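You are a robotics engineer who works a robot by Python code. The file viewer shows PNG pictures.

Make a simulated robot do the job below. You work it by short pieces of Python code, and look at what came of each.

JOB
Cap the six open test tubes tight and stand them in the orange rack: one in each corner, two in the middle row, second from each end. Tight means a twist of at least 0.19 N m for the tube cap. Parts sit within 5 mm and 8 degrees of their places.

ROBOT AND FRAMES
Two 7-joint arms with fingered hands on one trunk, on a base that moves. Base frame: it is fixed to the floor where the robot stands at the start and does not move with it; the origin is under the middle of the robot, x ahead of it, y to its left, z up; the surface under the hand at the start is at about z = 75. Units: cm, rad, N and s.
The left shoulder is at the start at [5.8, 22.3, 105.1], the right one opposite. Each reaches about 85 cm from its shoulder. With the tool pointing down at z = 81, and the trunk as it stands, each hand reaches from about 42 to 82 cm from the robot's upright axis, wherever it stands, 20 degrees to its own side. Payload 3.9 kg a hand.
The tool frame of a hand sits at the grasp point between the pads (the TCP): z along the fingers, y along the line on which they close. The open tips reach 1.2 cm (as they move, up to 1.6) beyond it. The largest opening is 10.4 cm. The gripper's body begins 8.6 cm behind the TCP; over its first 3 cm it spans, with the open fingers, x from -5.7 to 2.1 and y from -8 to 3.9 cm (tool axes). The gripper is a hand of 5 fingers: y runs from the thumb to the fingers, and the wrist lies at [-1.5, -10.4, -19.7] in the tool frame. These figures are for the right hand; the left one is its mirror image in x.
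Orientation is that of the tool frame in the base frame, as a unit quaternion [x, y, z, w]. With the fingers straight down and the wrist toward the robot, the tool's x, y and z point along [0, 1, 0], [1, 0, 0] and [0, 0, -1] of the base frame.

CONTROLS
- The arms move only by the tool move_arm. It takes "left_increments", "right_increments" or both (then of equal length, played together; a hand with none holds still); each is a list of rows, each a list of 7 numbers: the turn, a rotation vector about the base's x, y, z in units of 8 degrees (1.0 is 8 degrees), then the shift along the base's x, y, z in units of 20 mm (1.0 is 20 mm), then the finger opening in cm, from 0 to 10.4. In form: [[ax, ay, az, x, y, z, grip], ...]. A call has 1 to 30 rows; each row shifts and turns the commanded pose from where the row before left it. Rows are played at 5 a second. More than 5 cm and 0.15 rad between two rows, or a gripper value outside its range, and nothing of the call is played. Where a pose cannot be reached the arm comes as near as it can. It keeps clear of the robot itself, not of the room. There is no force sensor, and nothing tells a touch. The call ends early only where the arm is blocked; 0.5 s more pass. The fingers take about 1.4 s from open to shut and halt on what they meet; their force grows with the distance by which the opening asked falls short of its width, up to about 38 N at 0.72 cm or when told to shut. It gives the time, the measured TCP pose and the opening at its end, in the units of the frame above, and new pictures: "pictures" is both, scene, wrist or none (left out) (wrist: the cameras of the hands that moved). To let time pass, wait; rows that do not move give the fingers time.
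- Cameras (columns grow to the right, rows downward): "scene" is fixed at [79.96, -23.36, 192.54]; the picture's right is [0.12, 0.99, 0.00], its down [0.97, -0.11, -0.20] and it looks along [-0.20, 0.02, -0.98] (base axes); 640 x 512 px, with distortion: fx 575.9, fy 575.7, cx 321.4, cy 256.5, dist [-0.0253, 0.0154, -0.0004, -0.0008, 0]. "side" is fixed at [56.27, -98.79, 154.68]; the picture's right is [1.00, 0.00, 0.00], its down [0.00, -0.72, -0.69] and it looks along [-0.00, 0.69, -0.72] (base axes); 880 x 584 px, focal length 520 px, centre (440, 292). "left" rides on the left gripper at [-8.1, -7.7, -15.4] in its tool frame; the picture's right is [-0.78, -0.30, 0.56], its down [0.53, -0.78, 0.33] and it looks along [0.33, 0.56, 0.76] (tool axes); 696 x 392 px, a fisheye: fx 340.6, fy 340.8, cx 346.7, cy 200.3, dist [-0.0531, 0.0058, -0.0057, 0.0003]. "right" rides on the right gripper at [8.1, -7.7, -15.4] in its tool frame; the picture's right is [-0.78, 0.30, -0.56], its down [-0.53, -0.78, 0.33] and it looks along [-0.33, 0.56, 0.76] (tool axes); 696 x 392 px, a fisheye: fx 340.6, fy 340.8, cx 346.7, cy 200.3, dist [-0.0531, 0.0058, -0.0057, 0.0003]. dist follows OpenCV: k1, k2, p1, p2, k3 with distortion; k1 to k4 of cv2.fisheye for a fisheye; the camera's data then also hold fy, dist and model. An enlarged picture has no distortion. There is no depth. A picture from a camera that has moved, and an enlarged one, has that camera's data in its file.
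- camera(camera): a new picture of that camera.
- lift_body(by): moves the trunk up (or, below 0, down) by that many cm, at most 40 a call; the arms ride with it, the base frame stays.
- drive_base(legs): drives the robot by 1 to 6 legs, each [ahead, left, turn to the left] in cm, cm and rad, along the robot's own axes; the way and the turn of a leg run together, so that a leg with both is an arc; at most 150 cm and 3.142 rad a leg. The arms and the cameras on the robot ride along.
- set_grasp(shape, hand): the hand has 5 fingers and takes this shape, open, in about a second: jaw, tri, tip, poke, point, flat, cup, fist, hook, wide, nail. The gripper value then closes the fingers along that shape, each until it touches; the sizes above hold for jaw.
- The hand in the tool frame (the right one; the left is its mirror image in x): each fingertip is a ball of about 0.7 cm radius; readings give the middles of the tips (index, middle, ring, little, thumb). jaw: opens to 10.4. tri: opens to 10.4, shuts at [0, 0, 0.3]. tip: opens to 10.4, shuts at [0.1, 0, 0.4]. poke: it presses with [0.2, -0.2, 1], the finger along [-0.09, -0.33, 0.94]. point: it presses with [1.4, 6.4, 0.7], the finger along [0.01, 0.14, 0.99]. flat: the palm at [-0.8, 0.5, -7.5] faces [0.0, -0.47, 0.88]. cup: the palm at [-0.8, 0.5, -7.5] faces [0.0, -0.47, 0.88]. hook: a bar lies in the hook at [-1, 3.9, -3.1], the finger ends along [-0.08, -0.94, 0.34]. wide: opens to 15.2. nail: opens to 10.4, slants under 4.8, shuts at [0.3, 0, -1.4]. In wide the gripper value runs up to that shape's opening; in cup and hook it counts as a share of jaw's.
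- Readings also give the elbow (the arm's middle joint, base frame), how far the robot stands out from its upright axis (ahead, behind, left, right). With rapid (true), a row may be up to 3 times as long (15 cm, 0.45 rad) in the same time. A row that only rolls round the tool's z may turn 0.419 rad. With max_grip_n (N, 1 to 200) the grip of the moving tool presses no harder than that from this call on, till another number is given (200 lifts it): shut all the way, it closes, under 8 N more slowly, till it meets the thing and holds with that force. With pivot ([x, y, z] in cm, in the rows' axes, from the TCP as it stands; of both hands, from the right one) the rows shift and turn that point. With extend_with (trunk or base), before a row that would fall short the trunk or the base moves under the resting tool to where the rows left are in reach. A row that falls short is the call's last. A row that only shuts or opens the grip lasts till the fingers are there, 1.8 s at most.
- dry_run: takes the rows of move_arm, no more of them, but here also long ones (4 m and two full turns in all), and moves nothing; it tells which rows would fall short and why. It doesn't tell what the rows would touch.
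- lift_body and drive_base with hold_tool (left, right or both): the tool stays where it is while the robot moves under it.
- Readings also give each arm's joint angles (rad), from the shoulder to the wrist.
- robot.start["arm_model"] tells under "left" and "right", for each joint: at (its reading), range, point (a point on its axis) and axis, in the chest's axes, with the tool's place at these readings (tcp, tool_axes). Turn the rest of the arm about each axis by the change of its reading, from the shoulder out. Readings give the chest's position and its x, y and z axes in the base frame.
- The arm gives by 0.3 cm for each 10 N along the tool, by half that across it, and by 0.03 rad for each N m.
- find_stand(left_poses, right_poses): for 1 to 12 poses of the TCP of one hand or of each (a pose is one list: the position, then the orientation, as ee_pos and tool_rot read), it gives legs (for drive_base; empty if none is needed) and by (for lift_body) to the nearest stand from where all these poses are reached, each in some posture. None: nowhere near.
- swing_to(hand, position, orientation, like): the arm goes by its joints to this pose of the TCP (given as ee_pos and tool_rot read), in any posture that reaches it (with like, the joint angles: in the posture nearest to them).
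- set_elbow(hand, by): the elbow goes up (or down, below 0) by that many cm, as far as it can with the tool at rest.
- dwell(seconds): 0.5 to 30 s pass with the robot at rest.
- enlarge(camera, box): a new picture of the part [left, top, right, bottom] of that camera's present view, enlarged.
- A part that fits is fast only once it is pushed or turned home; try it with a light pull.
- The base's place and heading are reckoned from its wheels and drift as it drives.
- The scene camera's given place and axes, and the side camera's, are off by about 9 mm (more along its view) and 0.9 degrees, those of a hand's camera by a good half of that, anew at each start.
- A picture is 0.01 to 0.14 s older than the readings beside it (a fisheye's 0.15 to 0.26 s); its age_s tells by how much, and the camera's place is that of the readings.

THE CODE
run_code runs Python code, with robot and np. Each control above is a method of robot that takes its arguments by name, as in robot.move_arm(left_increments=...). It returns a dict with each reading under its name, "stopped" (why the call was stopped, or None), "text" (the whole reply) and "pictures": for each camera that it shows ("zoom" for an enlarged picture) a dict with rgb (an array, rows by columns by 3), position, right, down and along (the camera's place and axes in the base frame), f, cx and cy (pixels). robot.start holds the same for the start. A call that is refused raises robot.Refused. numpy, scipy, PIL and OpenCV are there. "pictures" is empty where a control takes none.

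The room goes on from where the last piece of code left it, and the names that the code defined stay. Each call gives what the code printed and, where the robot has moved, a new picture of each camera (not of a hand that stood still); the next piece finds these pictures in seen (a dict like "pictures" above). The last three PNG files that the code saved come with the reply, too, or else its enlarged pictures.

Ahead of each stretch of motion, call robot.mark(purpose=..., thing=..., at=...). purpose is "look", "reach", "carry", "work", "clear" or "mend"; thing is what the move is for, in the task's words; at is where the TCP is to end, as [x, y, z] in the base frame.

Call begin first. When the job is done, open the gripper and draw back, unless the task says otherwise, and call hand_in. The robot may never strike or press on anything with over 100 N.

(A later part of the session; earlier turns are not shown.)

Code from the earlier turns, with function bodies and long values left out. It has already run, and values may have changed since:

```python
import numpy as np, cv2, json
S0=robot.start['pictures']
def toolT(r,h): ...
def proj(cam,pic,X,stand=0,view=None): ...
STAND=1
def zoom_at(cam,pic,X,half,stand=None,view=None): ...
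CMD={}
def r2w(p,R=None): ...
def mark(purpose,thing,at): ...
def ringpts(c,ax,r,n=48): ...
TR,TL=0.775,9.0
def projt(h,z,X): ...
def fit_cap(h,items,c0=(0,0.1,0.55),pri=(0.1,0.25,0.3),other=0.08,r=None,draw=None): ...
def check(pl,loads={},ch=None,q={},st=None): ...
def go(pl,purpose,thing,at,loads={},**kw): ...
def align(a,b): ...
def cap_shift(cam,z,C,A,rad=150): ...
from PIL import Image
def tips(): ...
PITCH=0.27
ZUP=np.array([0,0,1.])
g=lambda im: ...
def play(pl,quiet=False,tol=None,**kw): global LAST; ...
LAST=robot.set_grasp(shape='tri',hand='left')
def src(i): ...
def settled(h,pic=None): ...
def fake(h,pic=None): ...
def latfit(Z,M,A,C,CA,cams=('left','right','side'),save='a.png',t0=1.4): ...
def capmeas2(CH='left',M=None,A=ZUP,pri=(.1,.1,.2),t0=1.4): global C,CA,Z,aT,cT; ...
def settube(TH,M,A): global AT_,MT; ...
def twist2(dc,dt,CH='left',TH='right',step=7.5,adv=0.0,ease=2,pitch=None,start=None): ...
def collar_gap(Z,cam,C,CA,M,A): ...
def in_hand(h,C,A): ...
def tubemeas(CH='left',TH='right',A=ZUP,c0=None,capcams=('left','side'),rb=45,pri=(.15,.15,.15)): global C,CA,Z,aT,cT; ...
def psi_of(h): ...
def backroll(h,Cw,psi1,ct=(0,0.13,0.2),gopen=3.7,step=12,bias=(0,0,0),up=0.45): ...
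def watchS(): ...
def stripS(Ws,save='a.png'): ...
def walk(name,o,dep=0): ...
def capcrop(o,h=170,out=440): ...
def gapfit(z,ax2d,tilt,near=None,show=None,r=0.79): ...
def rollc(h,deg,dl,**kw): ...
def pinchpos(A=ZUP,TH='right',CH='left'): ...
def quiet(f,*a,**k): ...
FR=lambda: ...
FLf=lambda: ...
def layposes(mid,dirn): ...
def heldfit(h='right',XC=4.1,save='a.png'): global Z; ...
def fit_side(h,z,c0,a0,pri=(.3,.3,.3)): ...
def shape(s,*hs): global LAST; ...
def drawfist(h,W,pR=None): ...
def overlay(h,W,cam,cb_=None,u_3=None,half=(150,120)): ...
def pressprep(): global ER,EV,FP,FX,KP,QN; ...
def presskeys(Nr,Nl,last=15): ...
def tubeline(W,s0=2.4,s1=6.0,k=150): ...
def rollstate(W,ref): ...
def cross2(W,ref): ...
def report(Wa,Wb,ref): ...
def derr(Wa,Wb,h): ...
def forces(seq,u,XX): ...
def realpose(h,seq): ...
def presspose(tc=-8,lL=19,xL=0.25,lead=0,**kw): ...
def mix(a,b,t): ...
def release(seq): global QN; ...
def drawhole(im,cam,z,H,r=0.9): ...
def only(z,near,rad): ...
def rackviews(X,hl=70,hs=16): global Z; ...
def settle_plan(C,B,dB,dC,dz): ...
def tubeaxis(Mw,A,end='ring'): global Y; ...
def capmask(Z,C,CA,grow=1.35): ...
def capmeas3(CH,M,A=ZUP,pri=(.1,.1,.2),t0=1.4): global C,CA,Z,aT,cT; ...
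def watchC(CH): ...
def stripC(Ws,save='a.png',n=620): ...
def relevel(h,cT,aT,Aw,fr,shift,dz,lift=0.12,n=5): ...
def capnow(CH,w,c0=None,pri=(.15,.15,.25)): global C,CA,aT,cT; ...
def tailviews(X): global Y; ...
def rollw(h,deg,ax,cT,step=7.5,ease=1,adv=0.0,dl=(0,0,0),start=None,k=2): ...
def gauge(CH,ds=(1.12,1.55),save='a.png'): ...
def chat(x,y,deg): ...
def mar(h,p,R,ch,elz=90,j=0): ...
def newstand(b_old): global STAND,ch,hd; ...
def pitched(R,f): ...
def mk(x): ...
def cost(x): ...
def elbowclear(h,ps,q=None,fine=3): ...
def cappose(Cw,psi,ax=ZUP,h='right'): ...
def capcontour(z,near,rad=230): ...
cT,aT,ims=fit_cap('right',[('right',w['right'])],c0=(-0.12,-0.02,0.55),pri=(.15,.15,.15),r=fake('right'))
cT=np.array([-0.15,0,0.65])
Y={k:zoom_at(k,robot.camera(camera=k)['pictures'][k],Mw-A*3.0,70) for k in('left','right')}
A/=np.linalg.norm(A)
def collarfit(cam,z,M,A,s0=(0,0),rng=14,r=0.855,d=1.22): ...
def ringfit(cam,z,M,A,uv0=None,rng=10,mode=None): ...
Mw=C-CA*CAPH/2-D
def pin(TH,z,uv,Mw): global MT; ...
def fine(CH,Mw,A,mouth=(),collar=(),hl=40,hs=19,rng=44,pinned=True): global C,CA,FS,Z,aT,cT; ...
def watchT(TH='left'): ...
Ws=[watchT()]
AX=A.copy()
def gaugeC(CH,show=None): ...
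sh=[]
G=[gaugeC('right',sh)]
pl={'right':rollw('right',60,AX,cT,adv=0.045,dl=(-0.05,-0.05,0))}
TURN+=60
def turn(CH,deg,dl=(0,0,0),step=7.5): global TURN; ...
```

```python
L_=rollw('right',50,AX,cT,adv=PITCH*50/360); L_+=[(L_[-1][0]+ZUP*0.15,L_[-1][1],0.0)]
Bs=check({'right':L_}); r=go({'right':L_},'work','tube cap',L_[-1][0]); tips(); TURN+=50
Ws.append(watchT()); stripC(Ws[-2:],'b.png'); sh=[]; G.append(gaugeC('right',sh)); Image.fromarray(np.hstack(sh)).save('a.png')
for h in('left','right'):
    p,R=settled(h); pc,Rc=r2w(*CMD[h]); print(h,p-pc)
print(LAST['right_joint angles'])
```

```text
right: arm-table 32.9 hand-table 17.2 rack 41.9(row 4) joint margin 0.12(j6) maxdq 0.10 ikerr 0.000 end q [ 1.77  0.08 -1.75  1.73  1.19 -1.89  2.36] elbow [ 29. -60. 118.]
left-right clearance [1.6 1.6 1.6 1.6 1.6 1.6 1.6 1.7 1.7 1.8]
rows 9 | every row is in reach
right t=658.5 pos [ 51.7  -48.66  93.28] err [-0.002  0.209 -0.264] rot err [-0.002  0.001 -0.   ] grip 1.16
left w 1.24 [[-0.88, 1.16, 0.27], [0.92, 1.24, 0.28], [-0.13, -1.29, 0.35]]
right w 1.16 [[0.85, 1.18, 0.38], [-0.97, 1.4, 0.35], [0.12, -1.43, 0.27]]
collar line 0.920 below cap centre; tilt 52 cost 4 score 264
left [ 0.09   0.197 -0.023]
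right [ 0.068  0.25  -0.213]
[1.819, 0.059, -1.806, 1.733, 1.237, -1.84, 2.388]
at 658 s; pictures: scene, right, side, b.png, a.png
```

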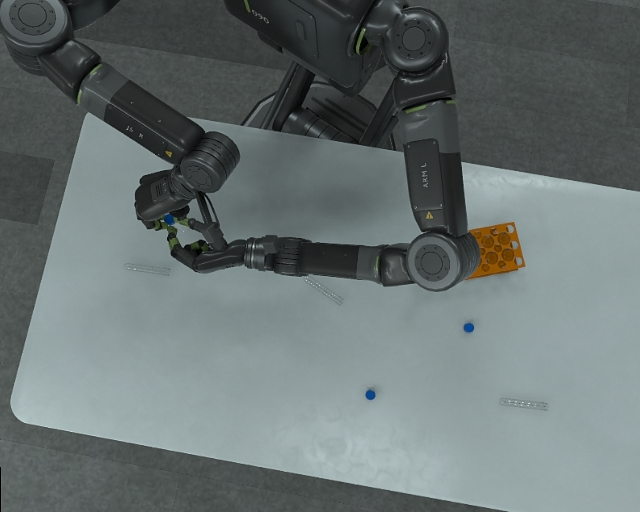

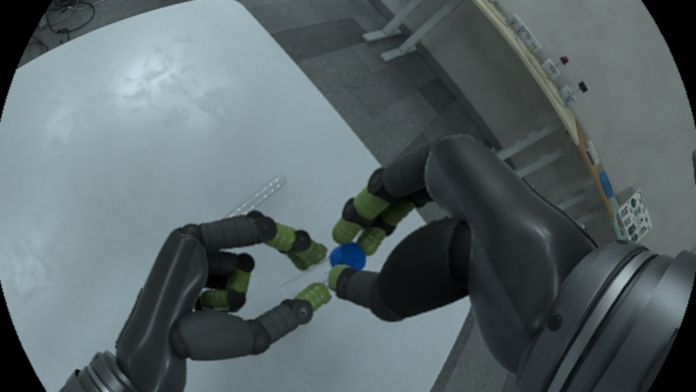

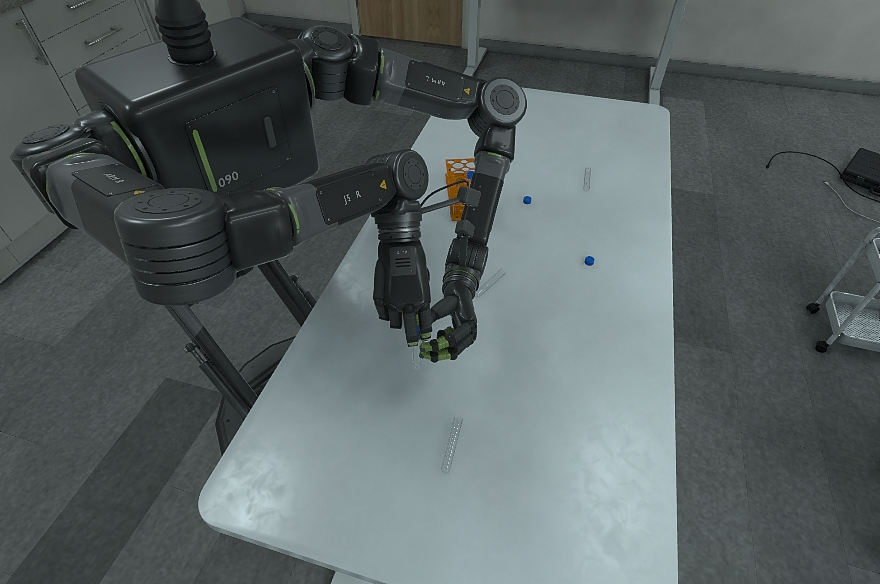

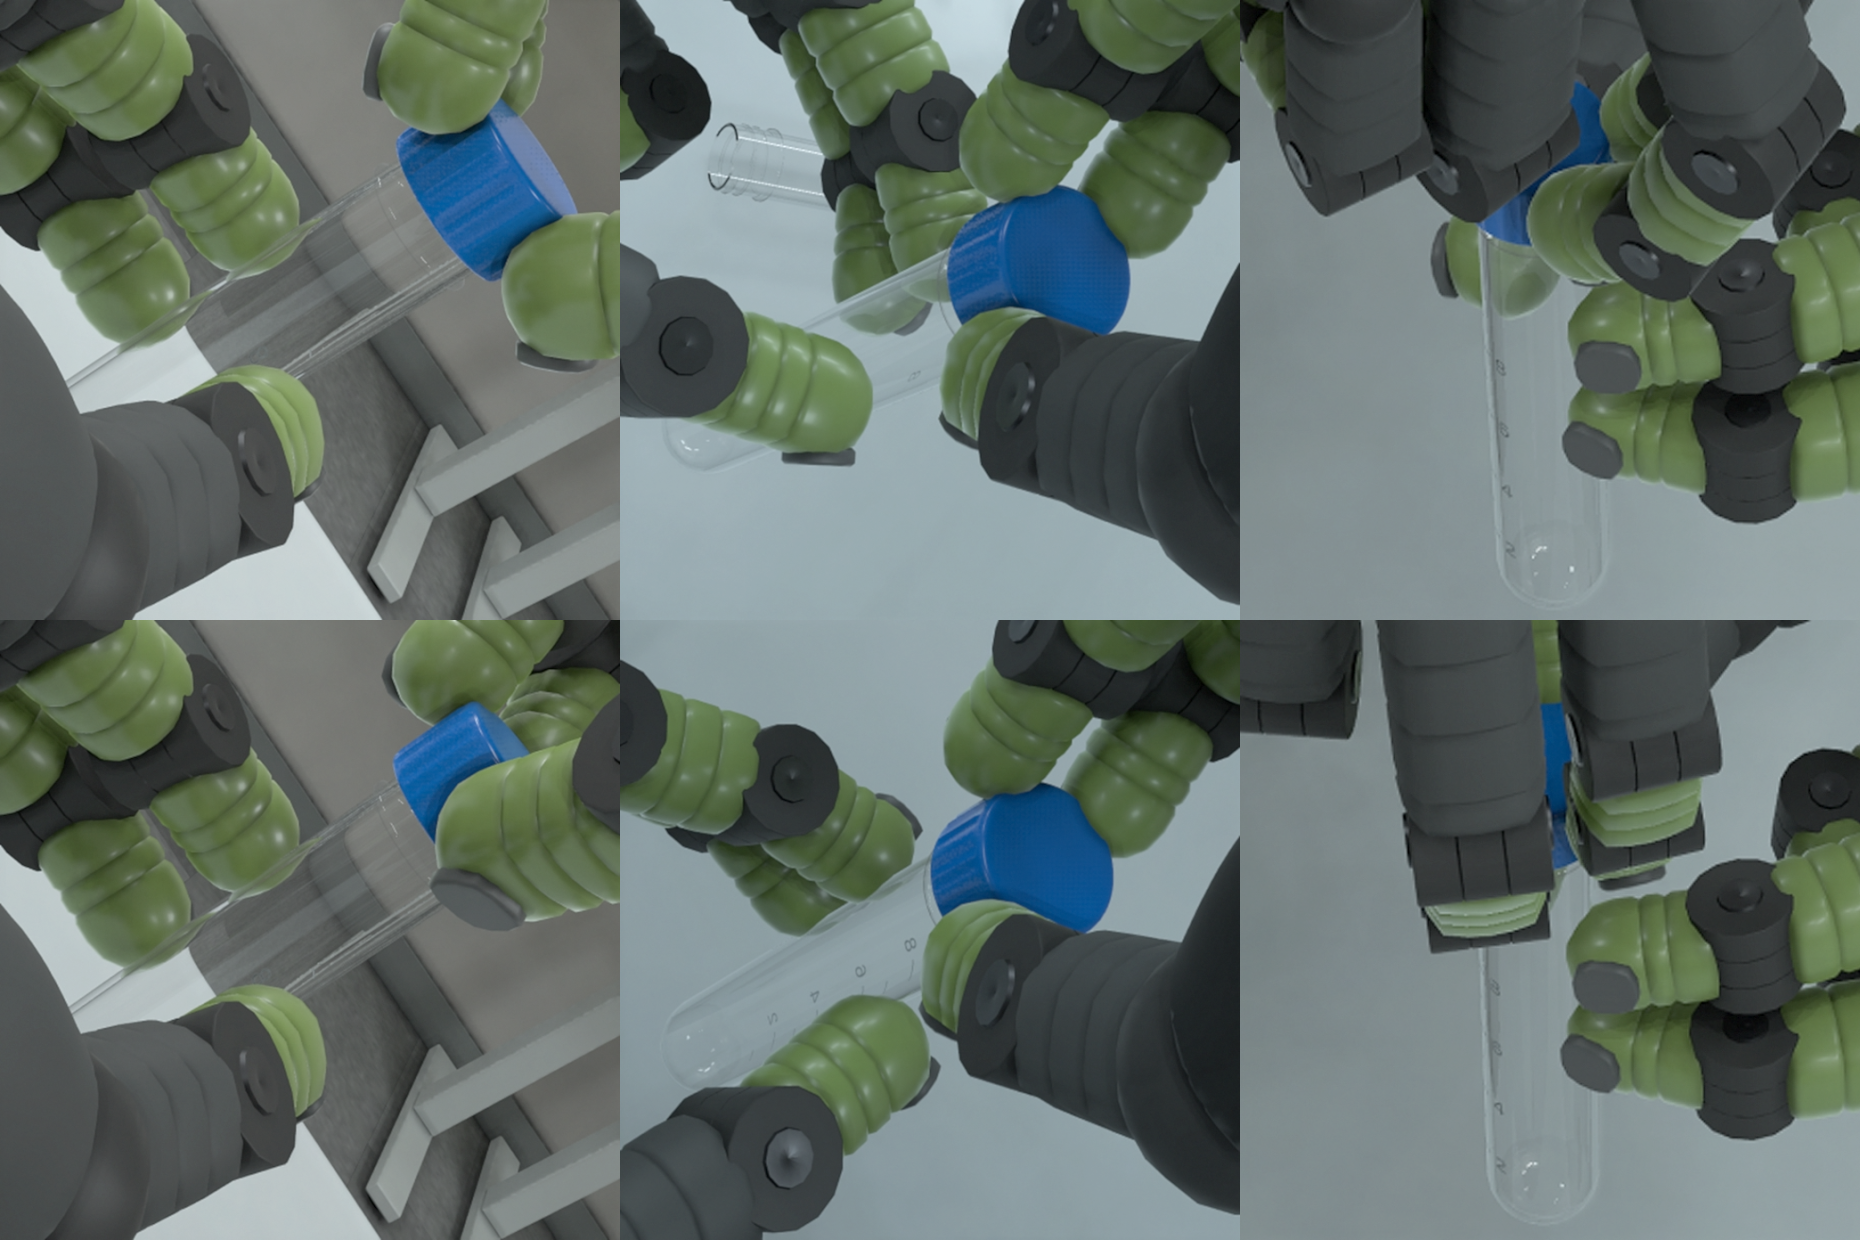

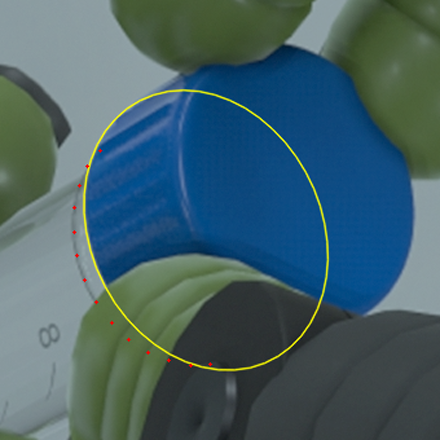

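```python
p,R=CMD['right']; r=play({'right':[(p,R,0.0),(p+ZUP*0.2,R,0.0)]}); tips()
Ws.append(watchT()); stripC(Ws[-2:],'b.png'); sh=[]; G.append(gaugeC('right',sh)); Image.fromarray(np.hstack(sh)).save('a.png')
for h in('left','right'):
    p,R=settled(h); pc,Rc=r2w(*CMD[h]); print(h,p-pc)
```

```text
right t=659.2 pos [ 51.69 -48.66  93.51] err [-0.012  0.209 -0.234] rot err [-0.    -0.001 -0.   ] grip 1.11
left w 1.24 [[-0.88, 1.16, 0.27], [0.92, 1.24, 0.28], [0.03, -1.37, 0.34]]
right w 1.11 [[0.85, 1.18, 0.38], [-0.97, 1.4, 0.35], [0.1, -1.49, 0.31]]
collar line 0.940 below cap centre; tilt 56 cost 5 score 273
left [0.053 0.132 0.14 ]
right [-0.045  0.283 -0.146]
at 659 s; pictures: scene, side, b.png, a.png
```

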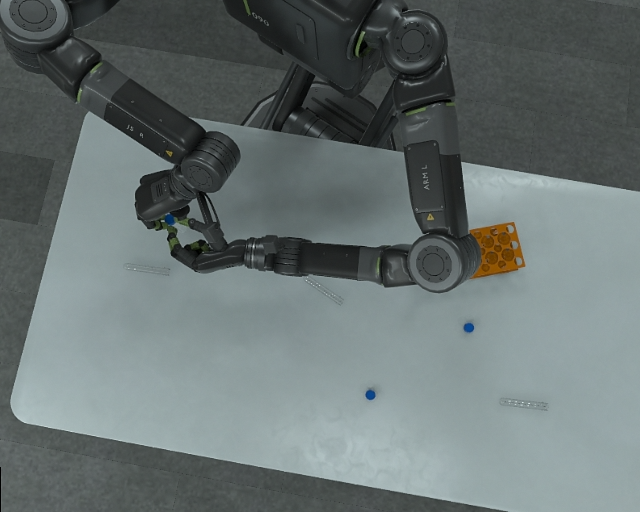

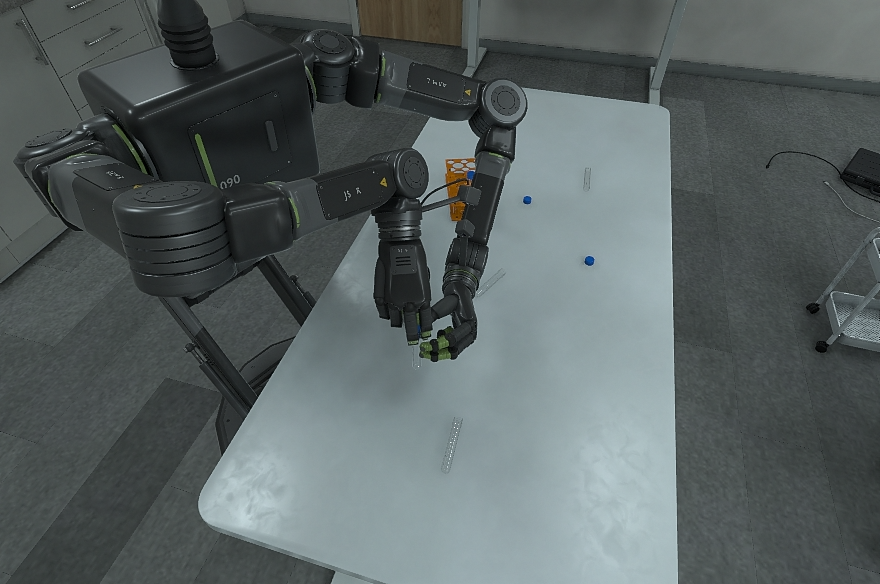

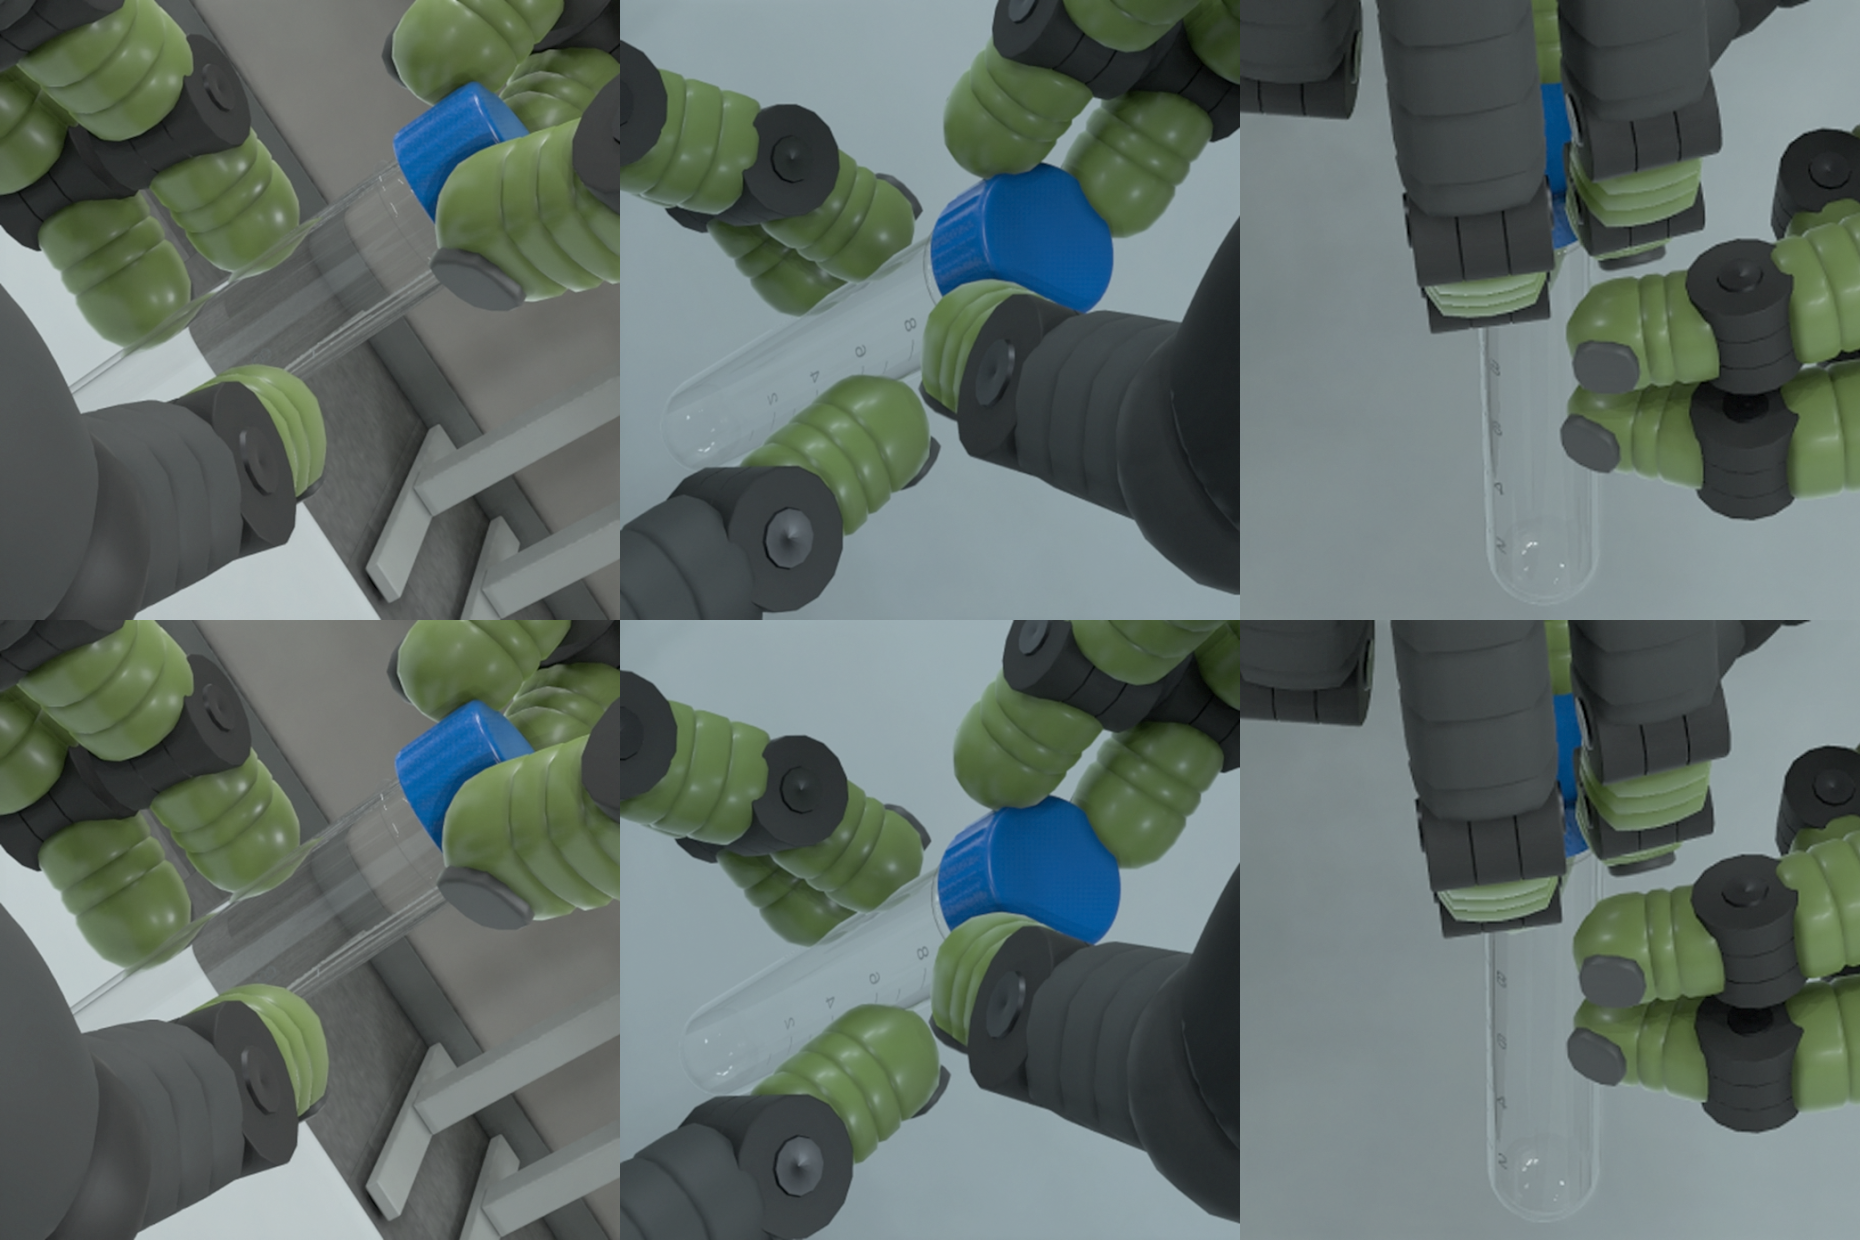

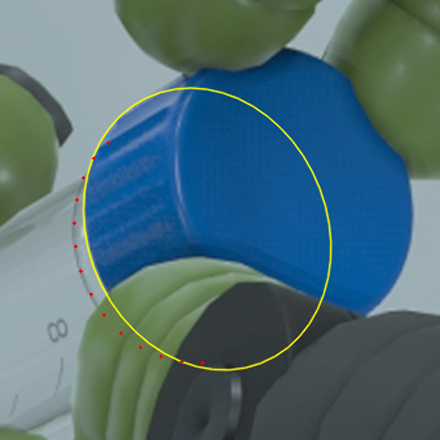

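```python
p,R=CMD['right']; q=p-ZUP*0.3; rb=rollw('right',-(150-psi_of('right')),AX,cT,step=10,ease=2,start=(q,R))
L_=[(p,R,0.0),(q,R,0.0),(q,R,0.0),(q,R,0.0)]+rb; pl_,Rl_=CMD['left']
pl={'right':L_,'left':[(pl_,Rl_,0.0),(pl_,Rl_,0.0)]+[(pl_,Rl_,3.3)]*(len(L_)-2)}
r=go(pl,'work','tube cap',L_[-1][0]); tips()
w={k:zoom_at(k,robot.camera(camera=k)['pictures'][k],Mw-ZUP*0.1,45) for k in('left','right')}; w['side']=zoom_at('side',S0['side'],Mw,19)
rl=fake('right'); p_,R_=r2w(*toolT(rl,'right')); wm=capmask(w,p_+R_@cT,R_@aT,1.7); cT,aT,ims=fit_cap('right',[(k,wm[k]) for k in wm],c0=cT,pri=(.08,.08,.1),other=0.25,r=rl); C=p_+R_@cT; CA=R_@aT; print(C,np.degrees(CA[:2]))
def tailviews(C,CA,L=8.85):
    global Y
    Y={k:zoom_at(k,robot.camera(camera=k)['pictures'][k],C-ZUP*3.3,70) for k in('left','right')}; Y['side']=zoom_at('side',S0['side'],C-ZUP*4.4,28); ims=[]; Ym=capmask(Y,C,CA,1.7)
    for k in('left','right','side'):
        im=g(Y[k]['rgb'].copy())
        try: s=cap_shift(k,Ym[k],C,CA,rad=200)
        except Exception: s=np.zeros(2)
        Y[k+'s']=s
        for q in proj(k,Y[k],np.vstack([ringpts(C-CA*t,CA,TR,24) for t in(1.0,2.5,4.0,L)]),STAND)+s: cv2.circle(im,tuple(np.round(q).astype(int)),1,(255,0,0),-1)
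        ims.append(im[56:640] if k!='side' else im[:,148:732]); print(k,s.round(1),end=' ')
    Image.fromarray(np.hstack(ims)).save('a.png')
tailviews(C,CA); in_hand('left',C,CA)
```

```text
rows 26 | every row is in reach
right t=666.0 pos [ 51.51 -48.65  93.3 ] err [ 0.083  0.121 -0.139] rot err [-0.002  0.002  0.   ] grip 1.12
left t=666.0 pos [ 52.07 -48.2   89.04] err [0.111 0.135 0.04 ] rot err [ 0.001 -0.003 -0.001] grip 3.19
left w 3.19 [[-0.91, 2.3, 0.42], [0.89, 2.29, 0.43], [-0.01, -2.45, 0.35]]
right w 1.12 [[0.85, 1.18, 0.38], [-0.97, 1.4, 0.35], [0.01, -1.34, 0.33]]
cap centre [-0.201 -0.023  0.674] +- [0.014 0.015 0.028] tilt deg (x,y) [1.2 5.3] +- [0.2 0.3] shifts [ 0.098 -0.028 -0.     0.    -0.049 -0.126] cost 101.9
[ 51.918 -48.583  92.662] [-3.048  2.078]
left [ 7.5 -2. ] right [0.5 0.3] side [-3.  -6.9] tube in left [0.    0.256 0.505] axis [-0.998 -0.064  0.015] cap at x=-3.59
at 666 s; pictures: scene, right, left, side, a.png
```

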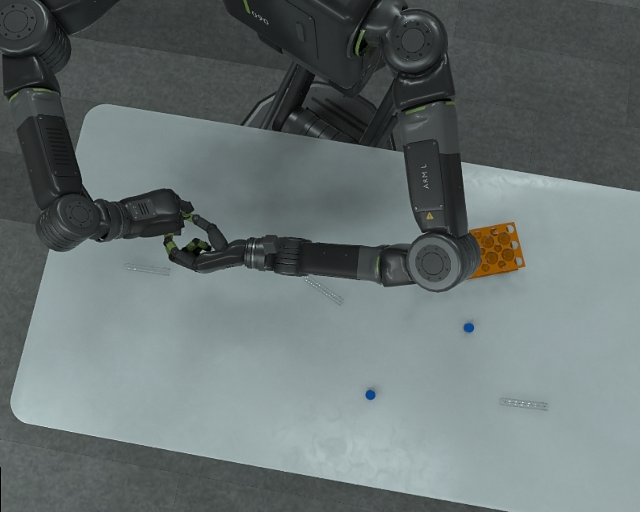

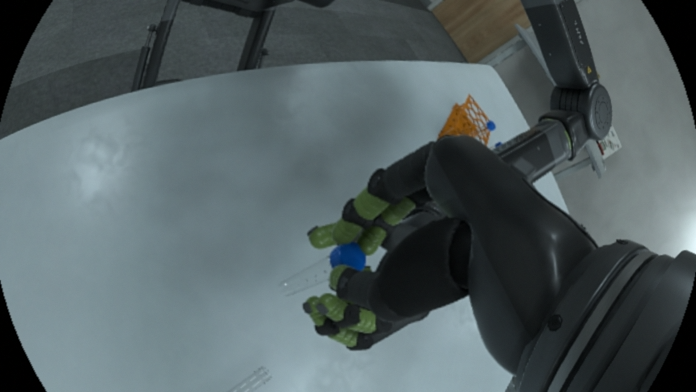

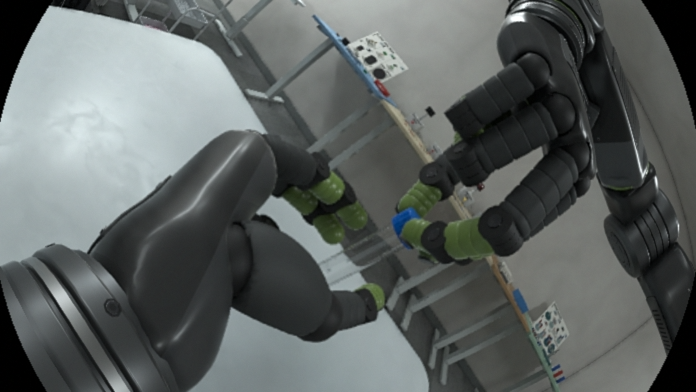

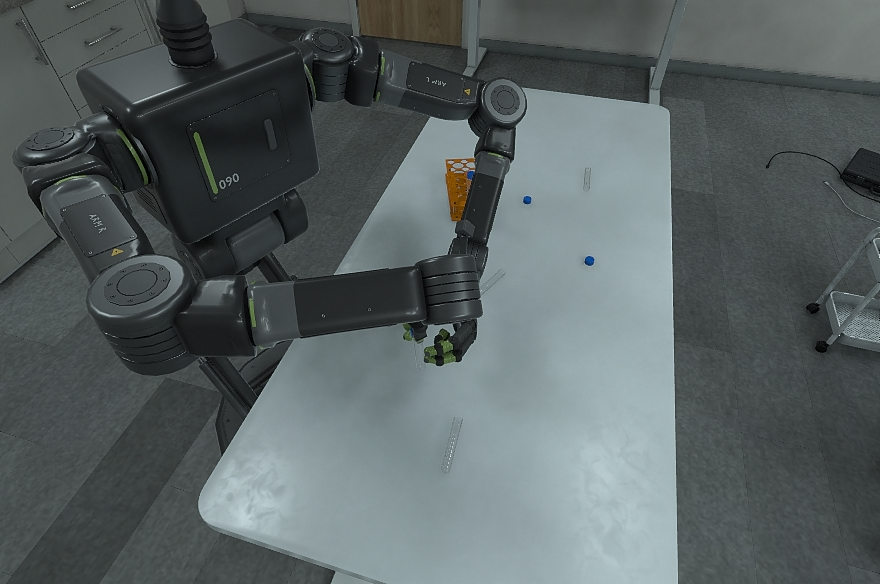

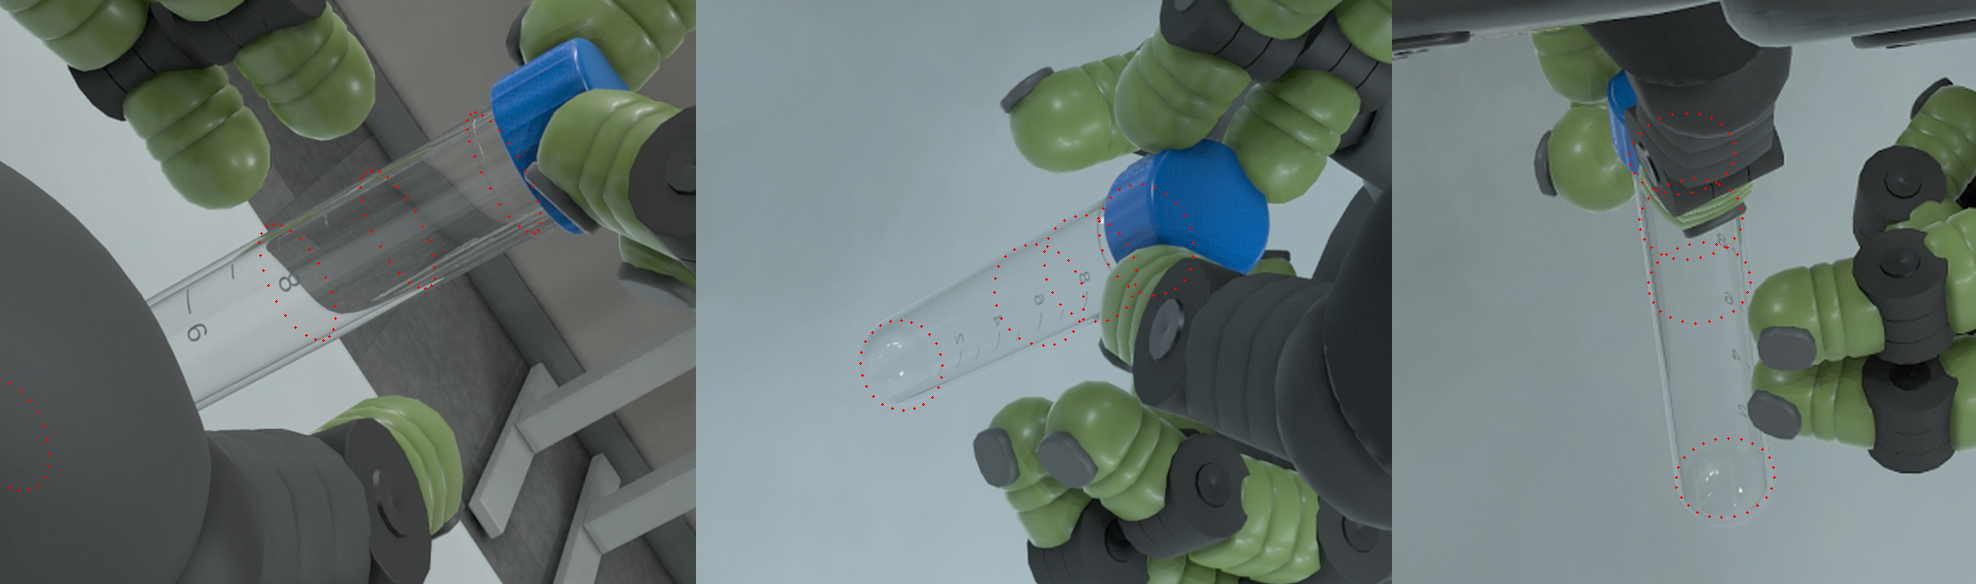

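```python
AX=np.array([np.radians(-2.8),np.radians(1.7),1]); AX/=np.linalg.norm(AX)
p,R=CMD['left']; pr_,Rr_=settled('left'); Q=align(-Rr_[:,0],AX); X=p+R@[0,0,0.45]; R2=Q@R; q=X+R@[0,0.08,0.1]-R2@[0,0,0.45]
mark('reach','test tube',q); play({'left':[(p,R,3.3),((p+q)/2,mix((p,R,0),(q,R2,0),0.6)[1],2.7),(q,R2,2.2),(q,R2,0.0)]},max_grip_n=7); tips()
F=np.array(LAST['left_fingertips']); gap=(F[0,1]+F[1,1])/2-F[4,1]; print(gap); assert 2.4<gap<2.9
Ws.append(watchT()); cT=np.array([-0.17,-0.06,0.62]); turn('right',70)
```

```text
left t=668.1 pos [ 51.97 -48.26  89.  ] err [ 0.034  0.201 -0.007] rot err [ 0.004  0.002 -0.001] grip 1.40
left w 1.40 [[-0.78, 1.47, 0.26], [0.75, 1.42, 0.42], [-0.02, -1.34, 0.29]]
right w 1.12 [[0.85, 1.18, 0.38], [-0.97, 1.4, 0.35], [0.01, -1.34, 0.33]]
2.785
rows 11 | every row is in reach
right t=671.6 pos [ 51.5  -48.42  93.41] err [0.008 0.18  0.025] rot err [-0.003  0.002  0.006] grip 1.12
left w 1.29 [[-0.78, 1.41, 0.36], [0.83, 1.29, 0.41], [-0.02, -1.34, 0.29]]
right w 1.12 [[0.92, 1.09, 0.44], [-0.97, 1.4, 0.35], [0.08, -1.42, 0.24]]
collar line 0.816 below cap centre; tilt 45 cost 6 score 193
collar line 0.844 below cap centre; tilt 50 cost 2 score 94
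left [-0.035  0.193 -0.024]
right [ 0.035  0.162 -0.071]
turned 285 psi 80.2327649020691 [1.847, 0.576, -1.894, 1.829, 1.873, -0.592, -0.316]
at 672 s; pictures: scene, right, left, side, b.png, a.png
```

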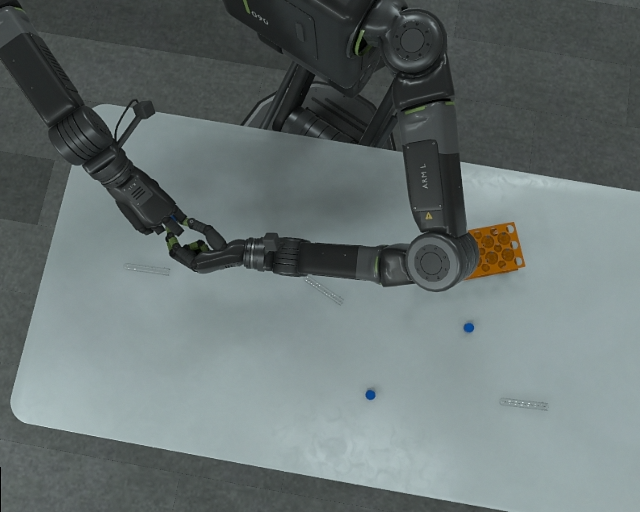

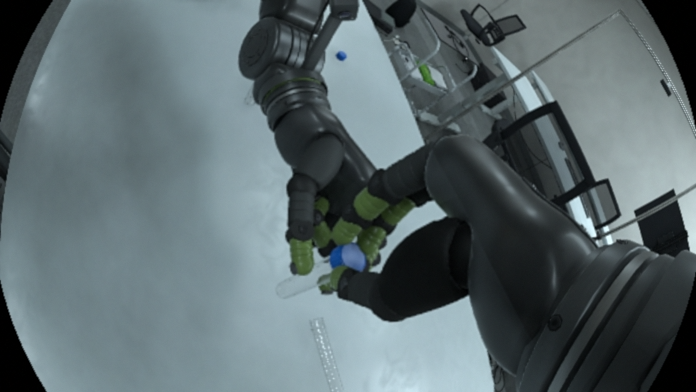

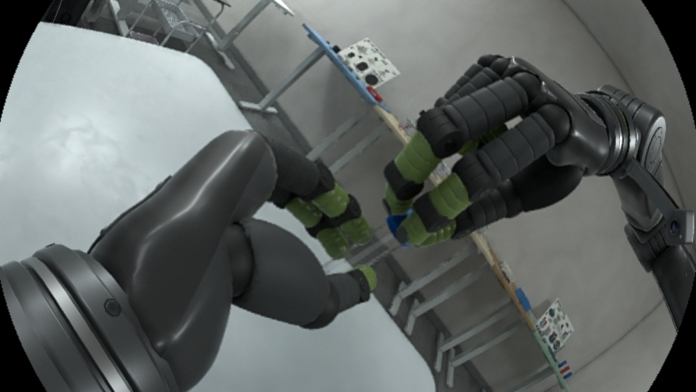

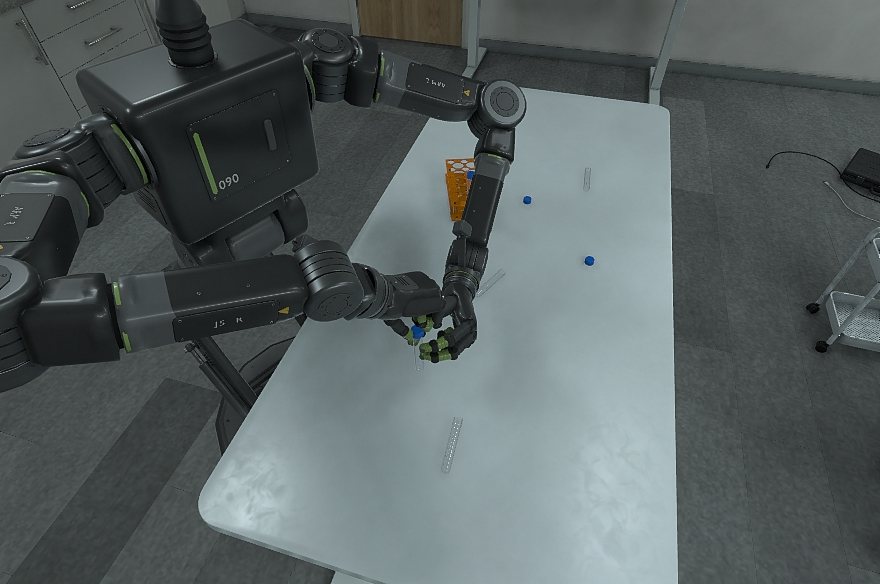

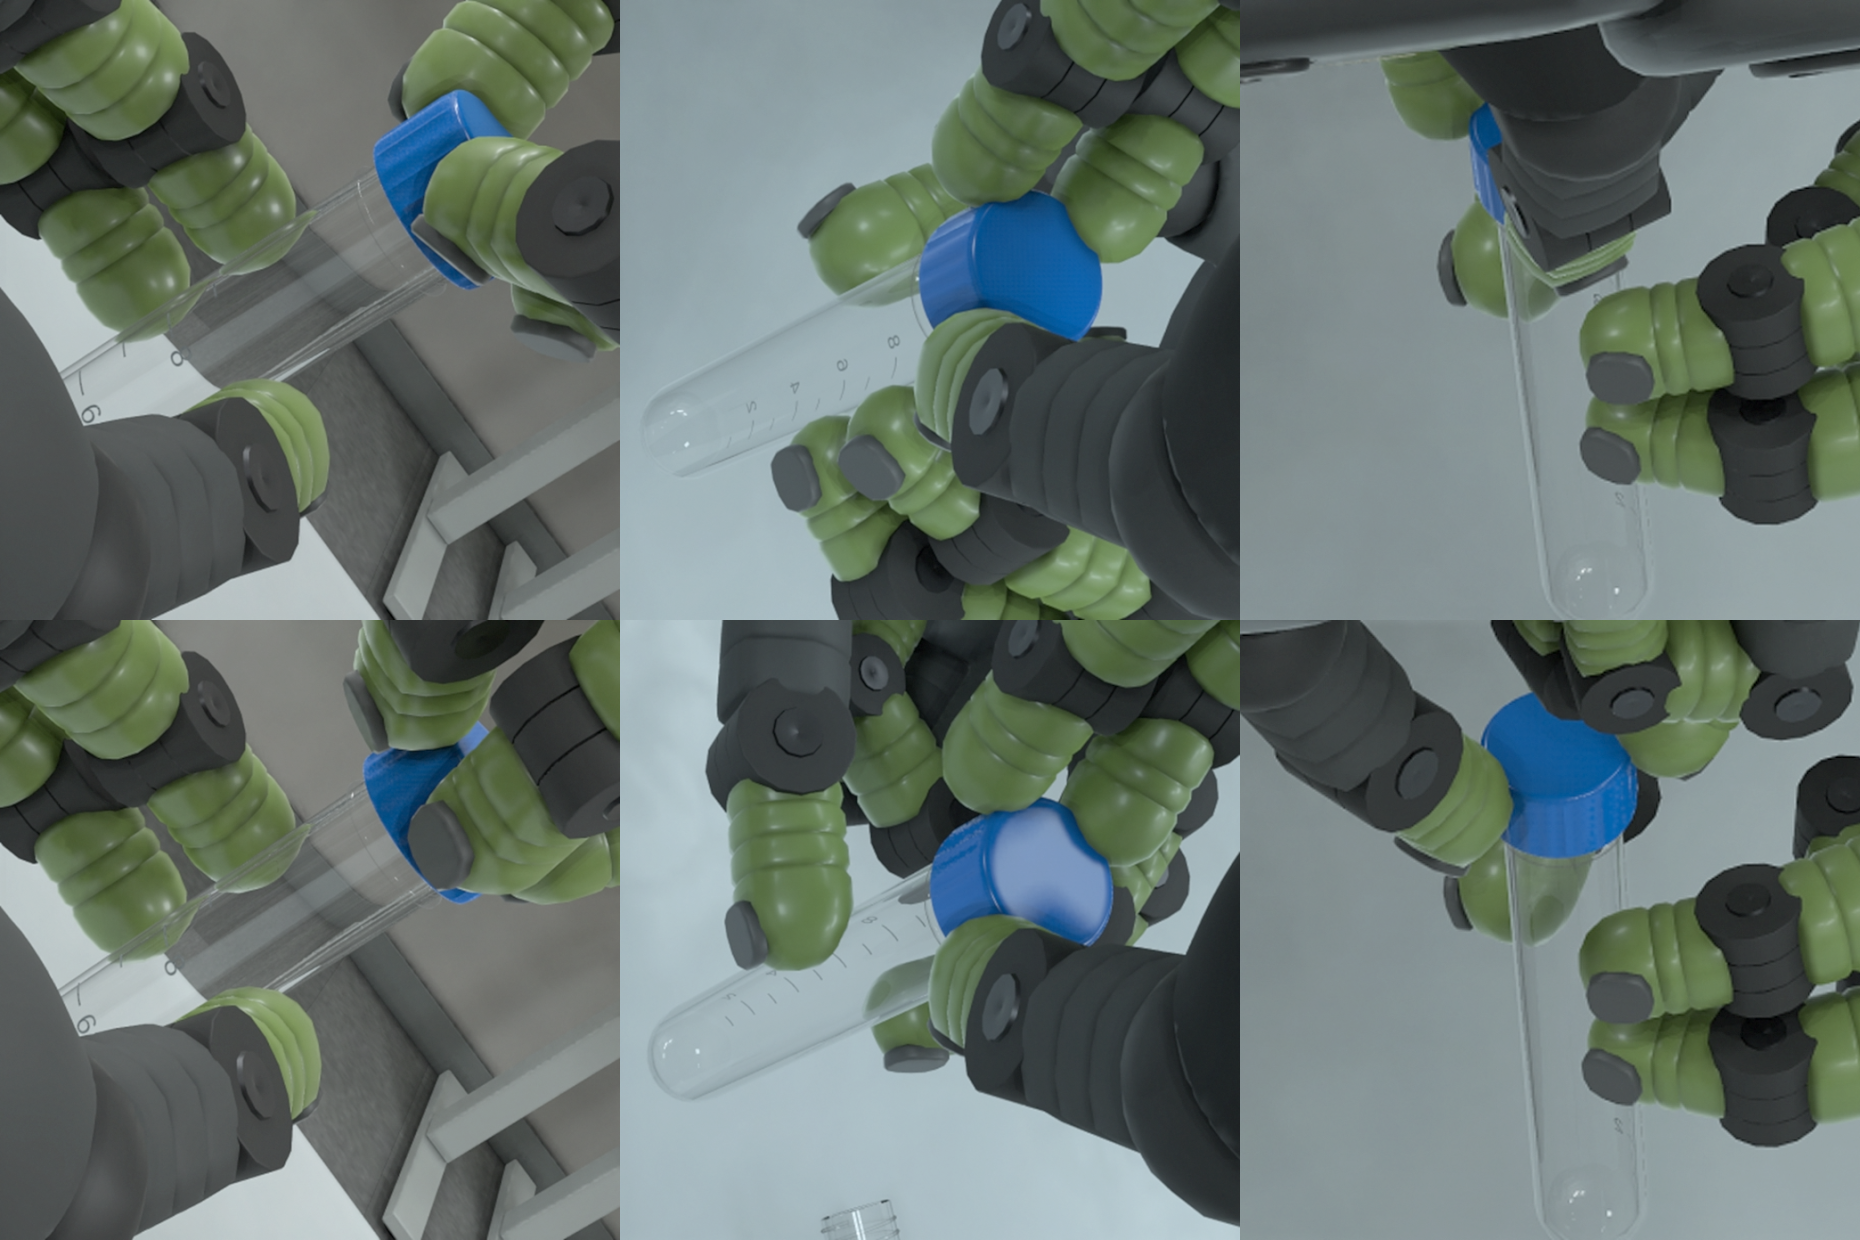

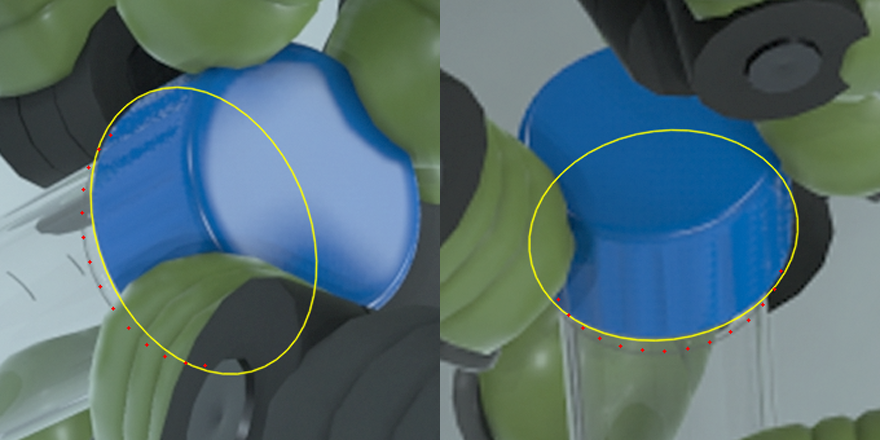

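```python
turn('right',25,step=6.5)
```

```text
rows 5 | every row is in reach
right t=673.2 pos [ 51.47 -48.44  93.31] err [-0.086  0.134 -0.058] rot err [-0.001 -0.002  0.002] grip 1.08
left w 1.28 [[-0.78, 1.41, 0.36], [0.83, 1.29, 0.41], [-0.02, -1.34, 0.29]]
right w 1.08 [[0.92, 1.09, 0.44], [-0.97, 1.4, 0.35], [-0.04, -1.45, 0.36]]
collar line 0.864 below cap centre; tilt 53 cost 3 score 156
collar line 0.820 below cap centre; tilt 49 cost 0 score 62
left [-0.024  0.177 -0.022]
right [-0.065  0.138  0.051]
turned 310 psi 55.18402338516802 [1.972, 0.548, -2.035, 2.014, 1.121, -0.557, 0.812]
at 673 s; pictures: scene, right, side, b.png, a.png
```

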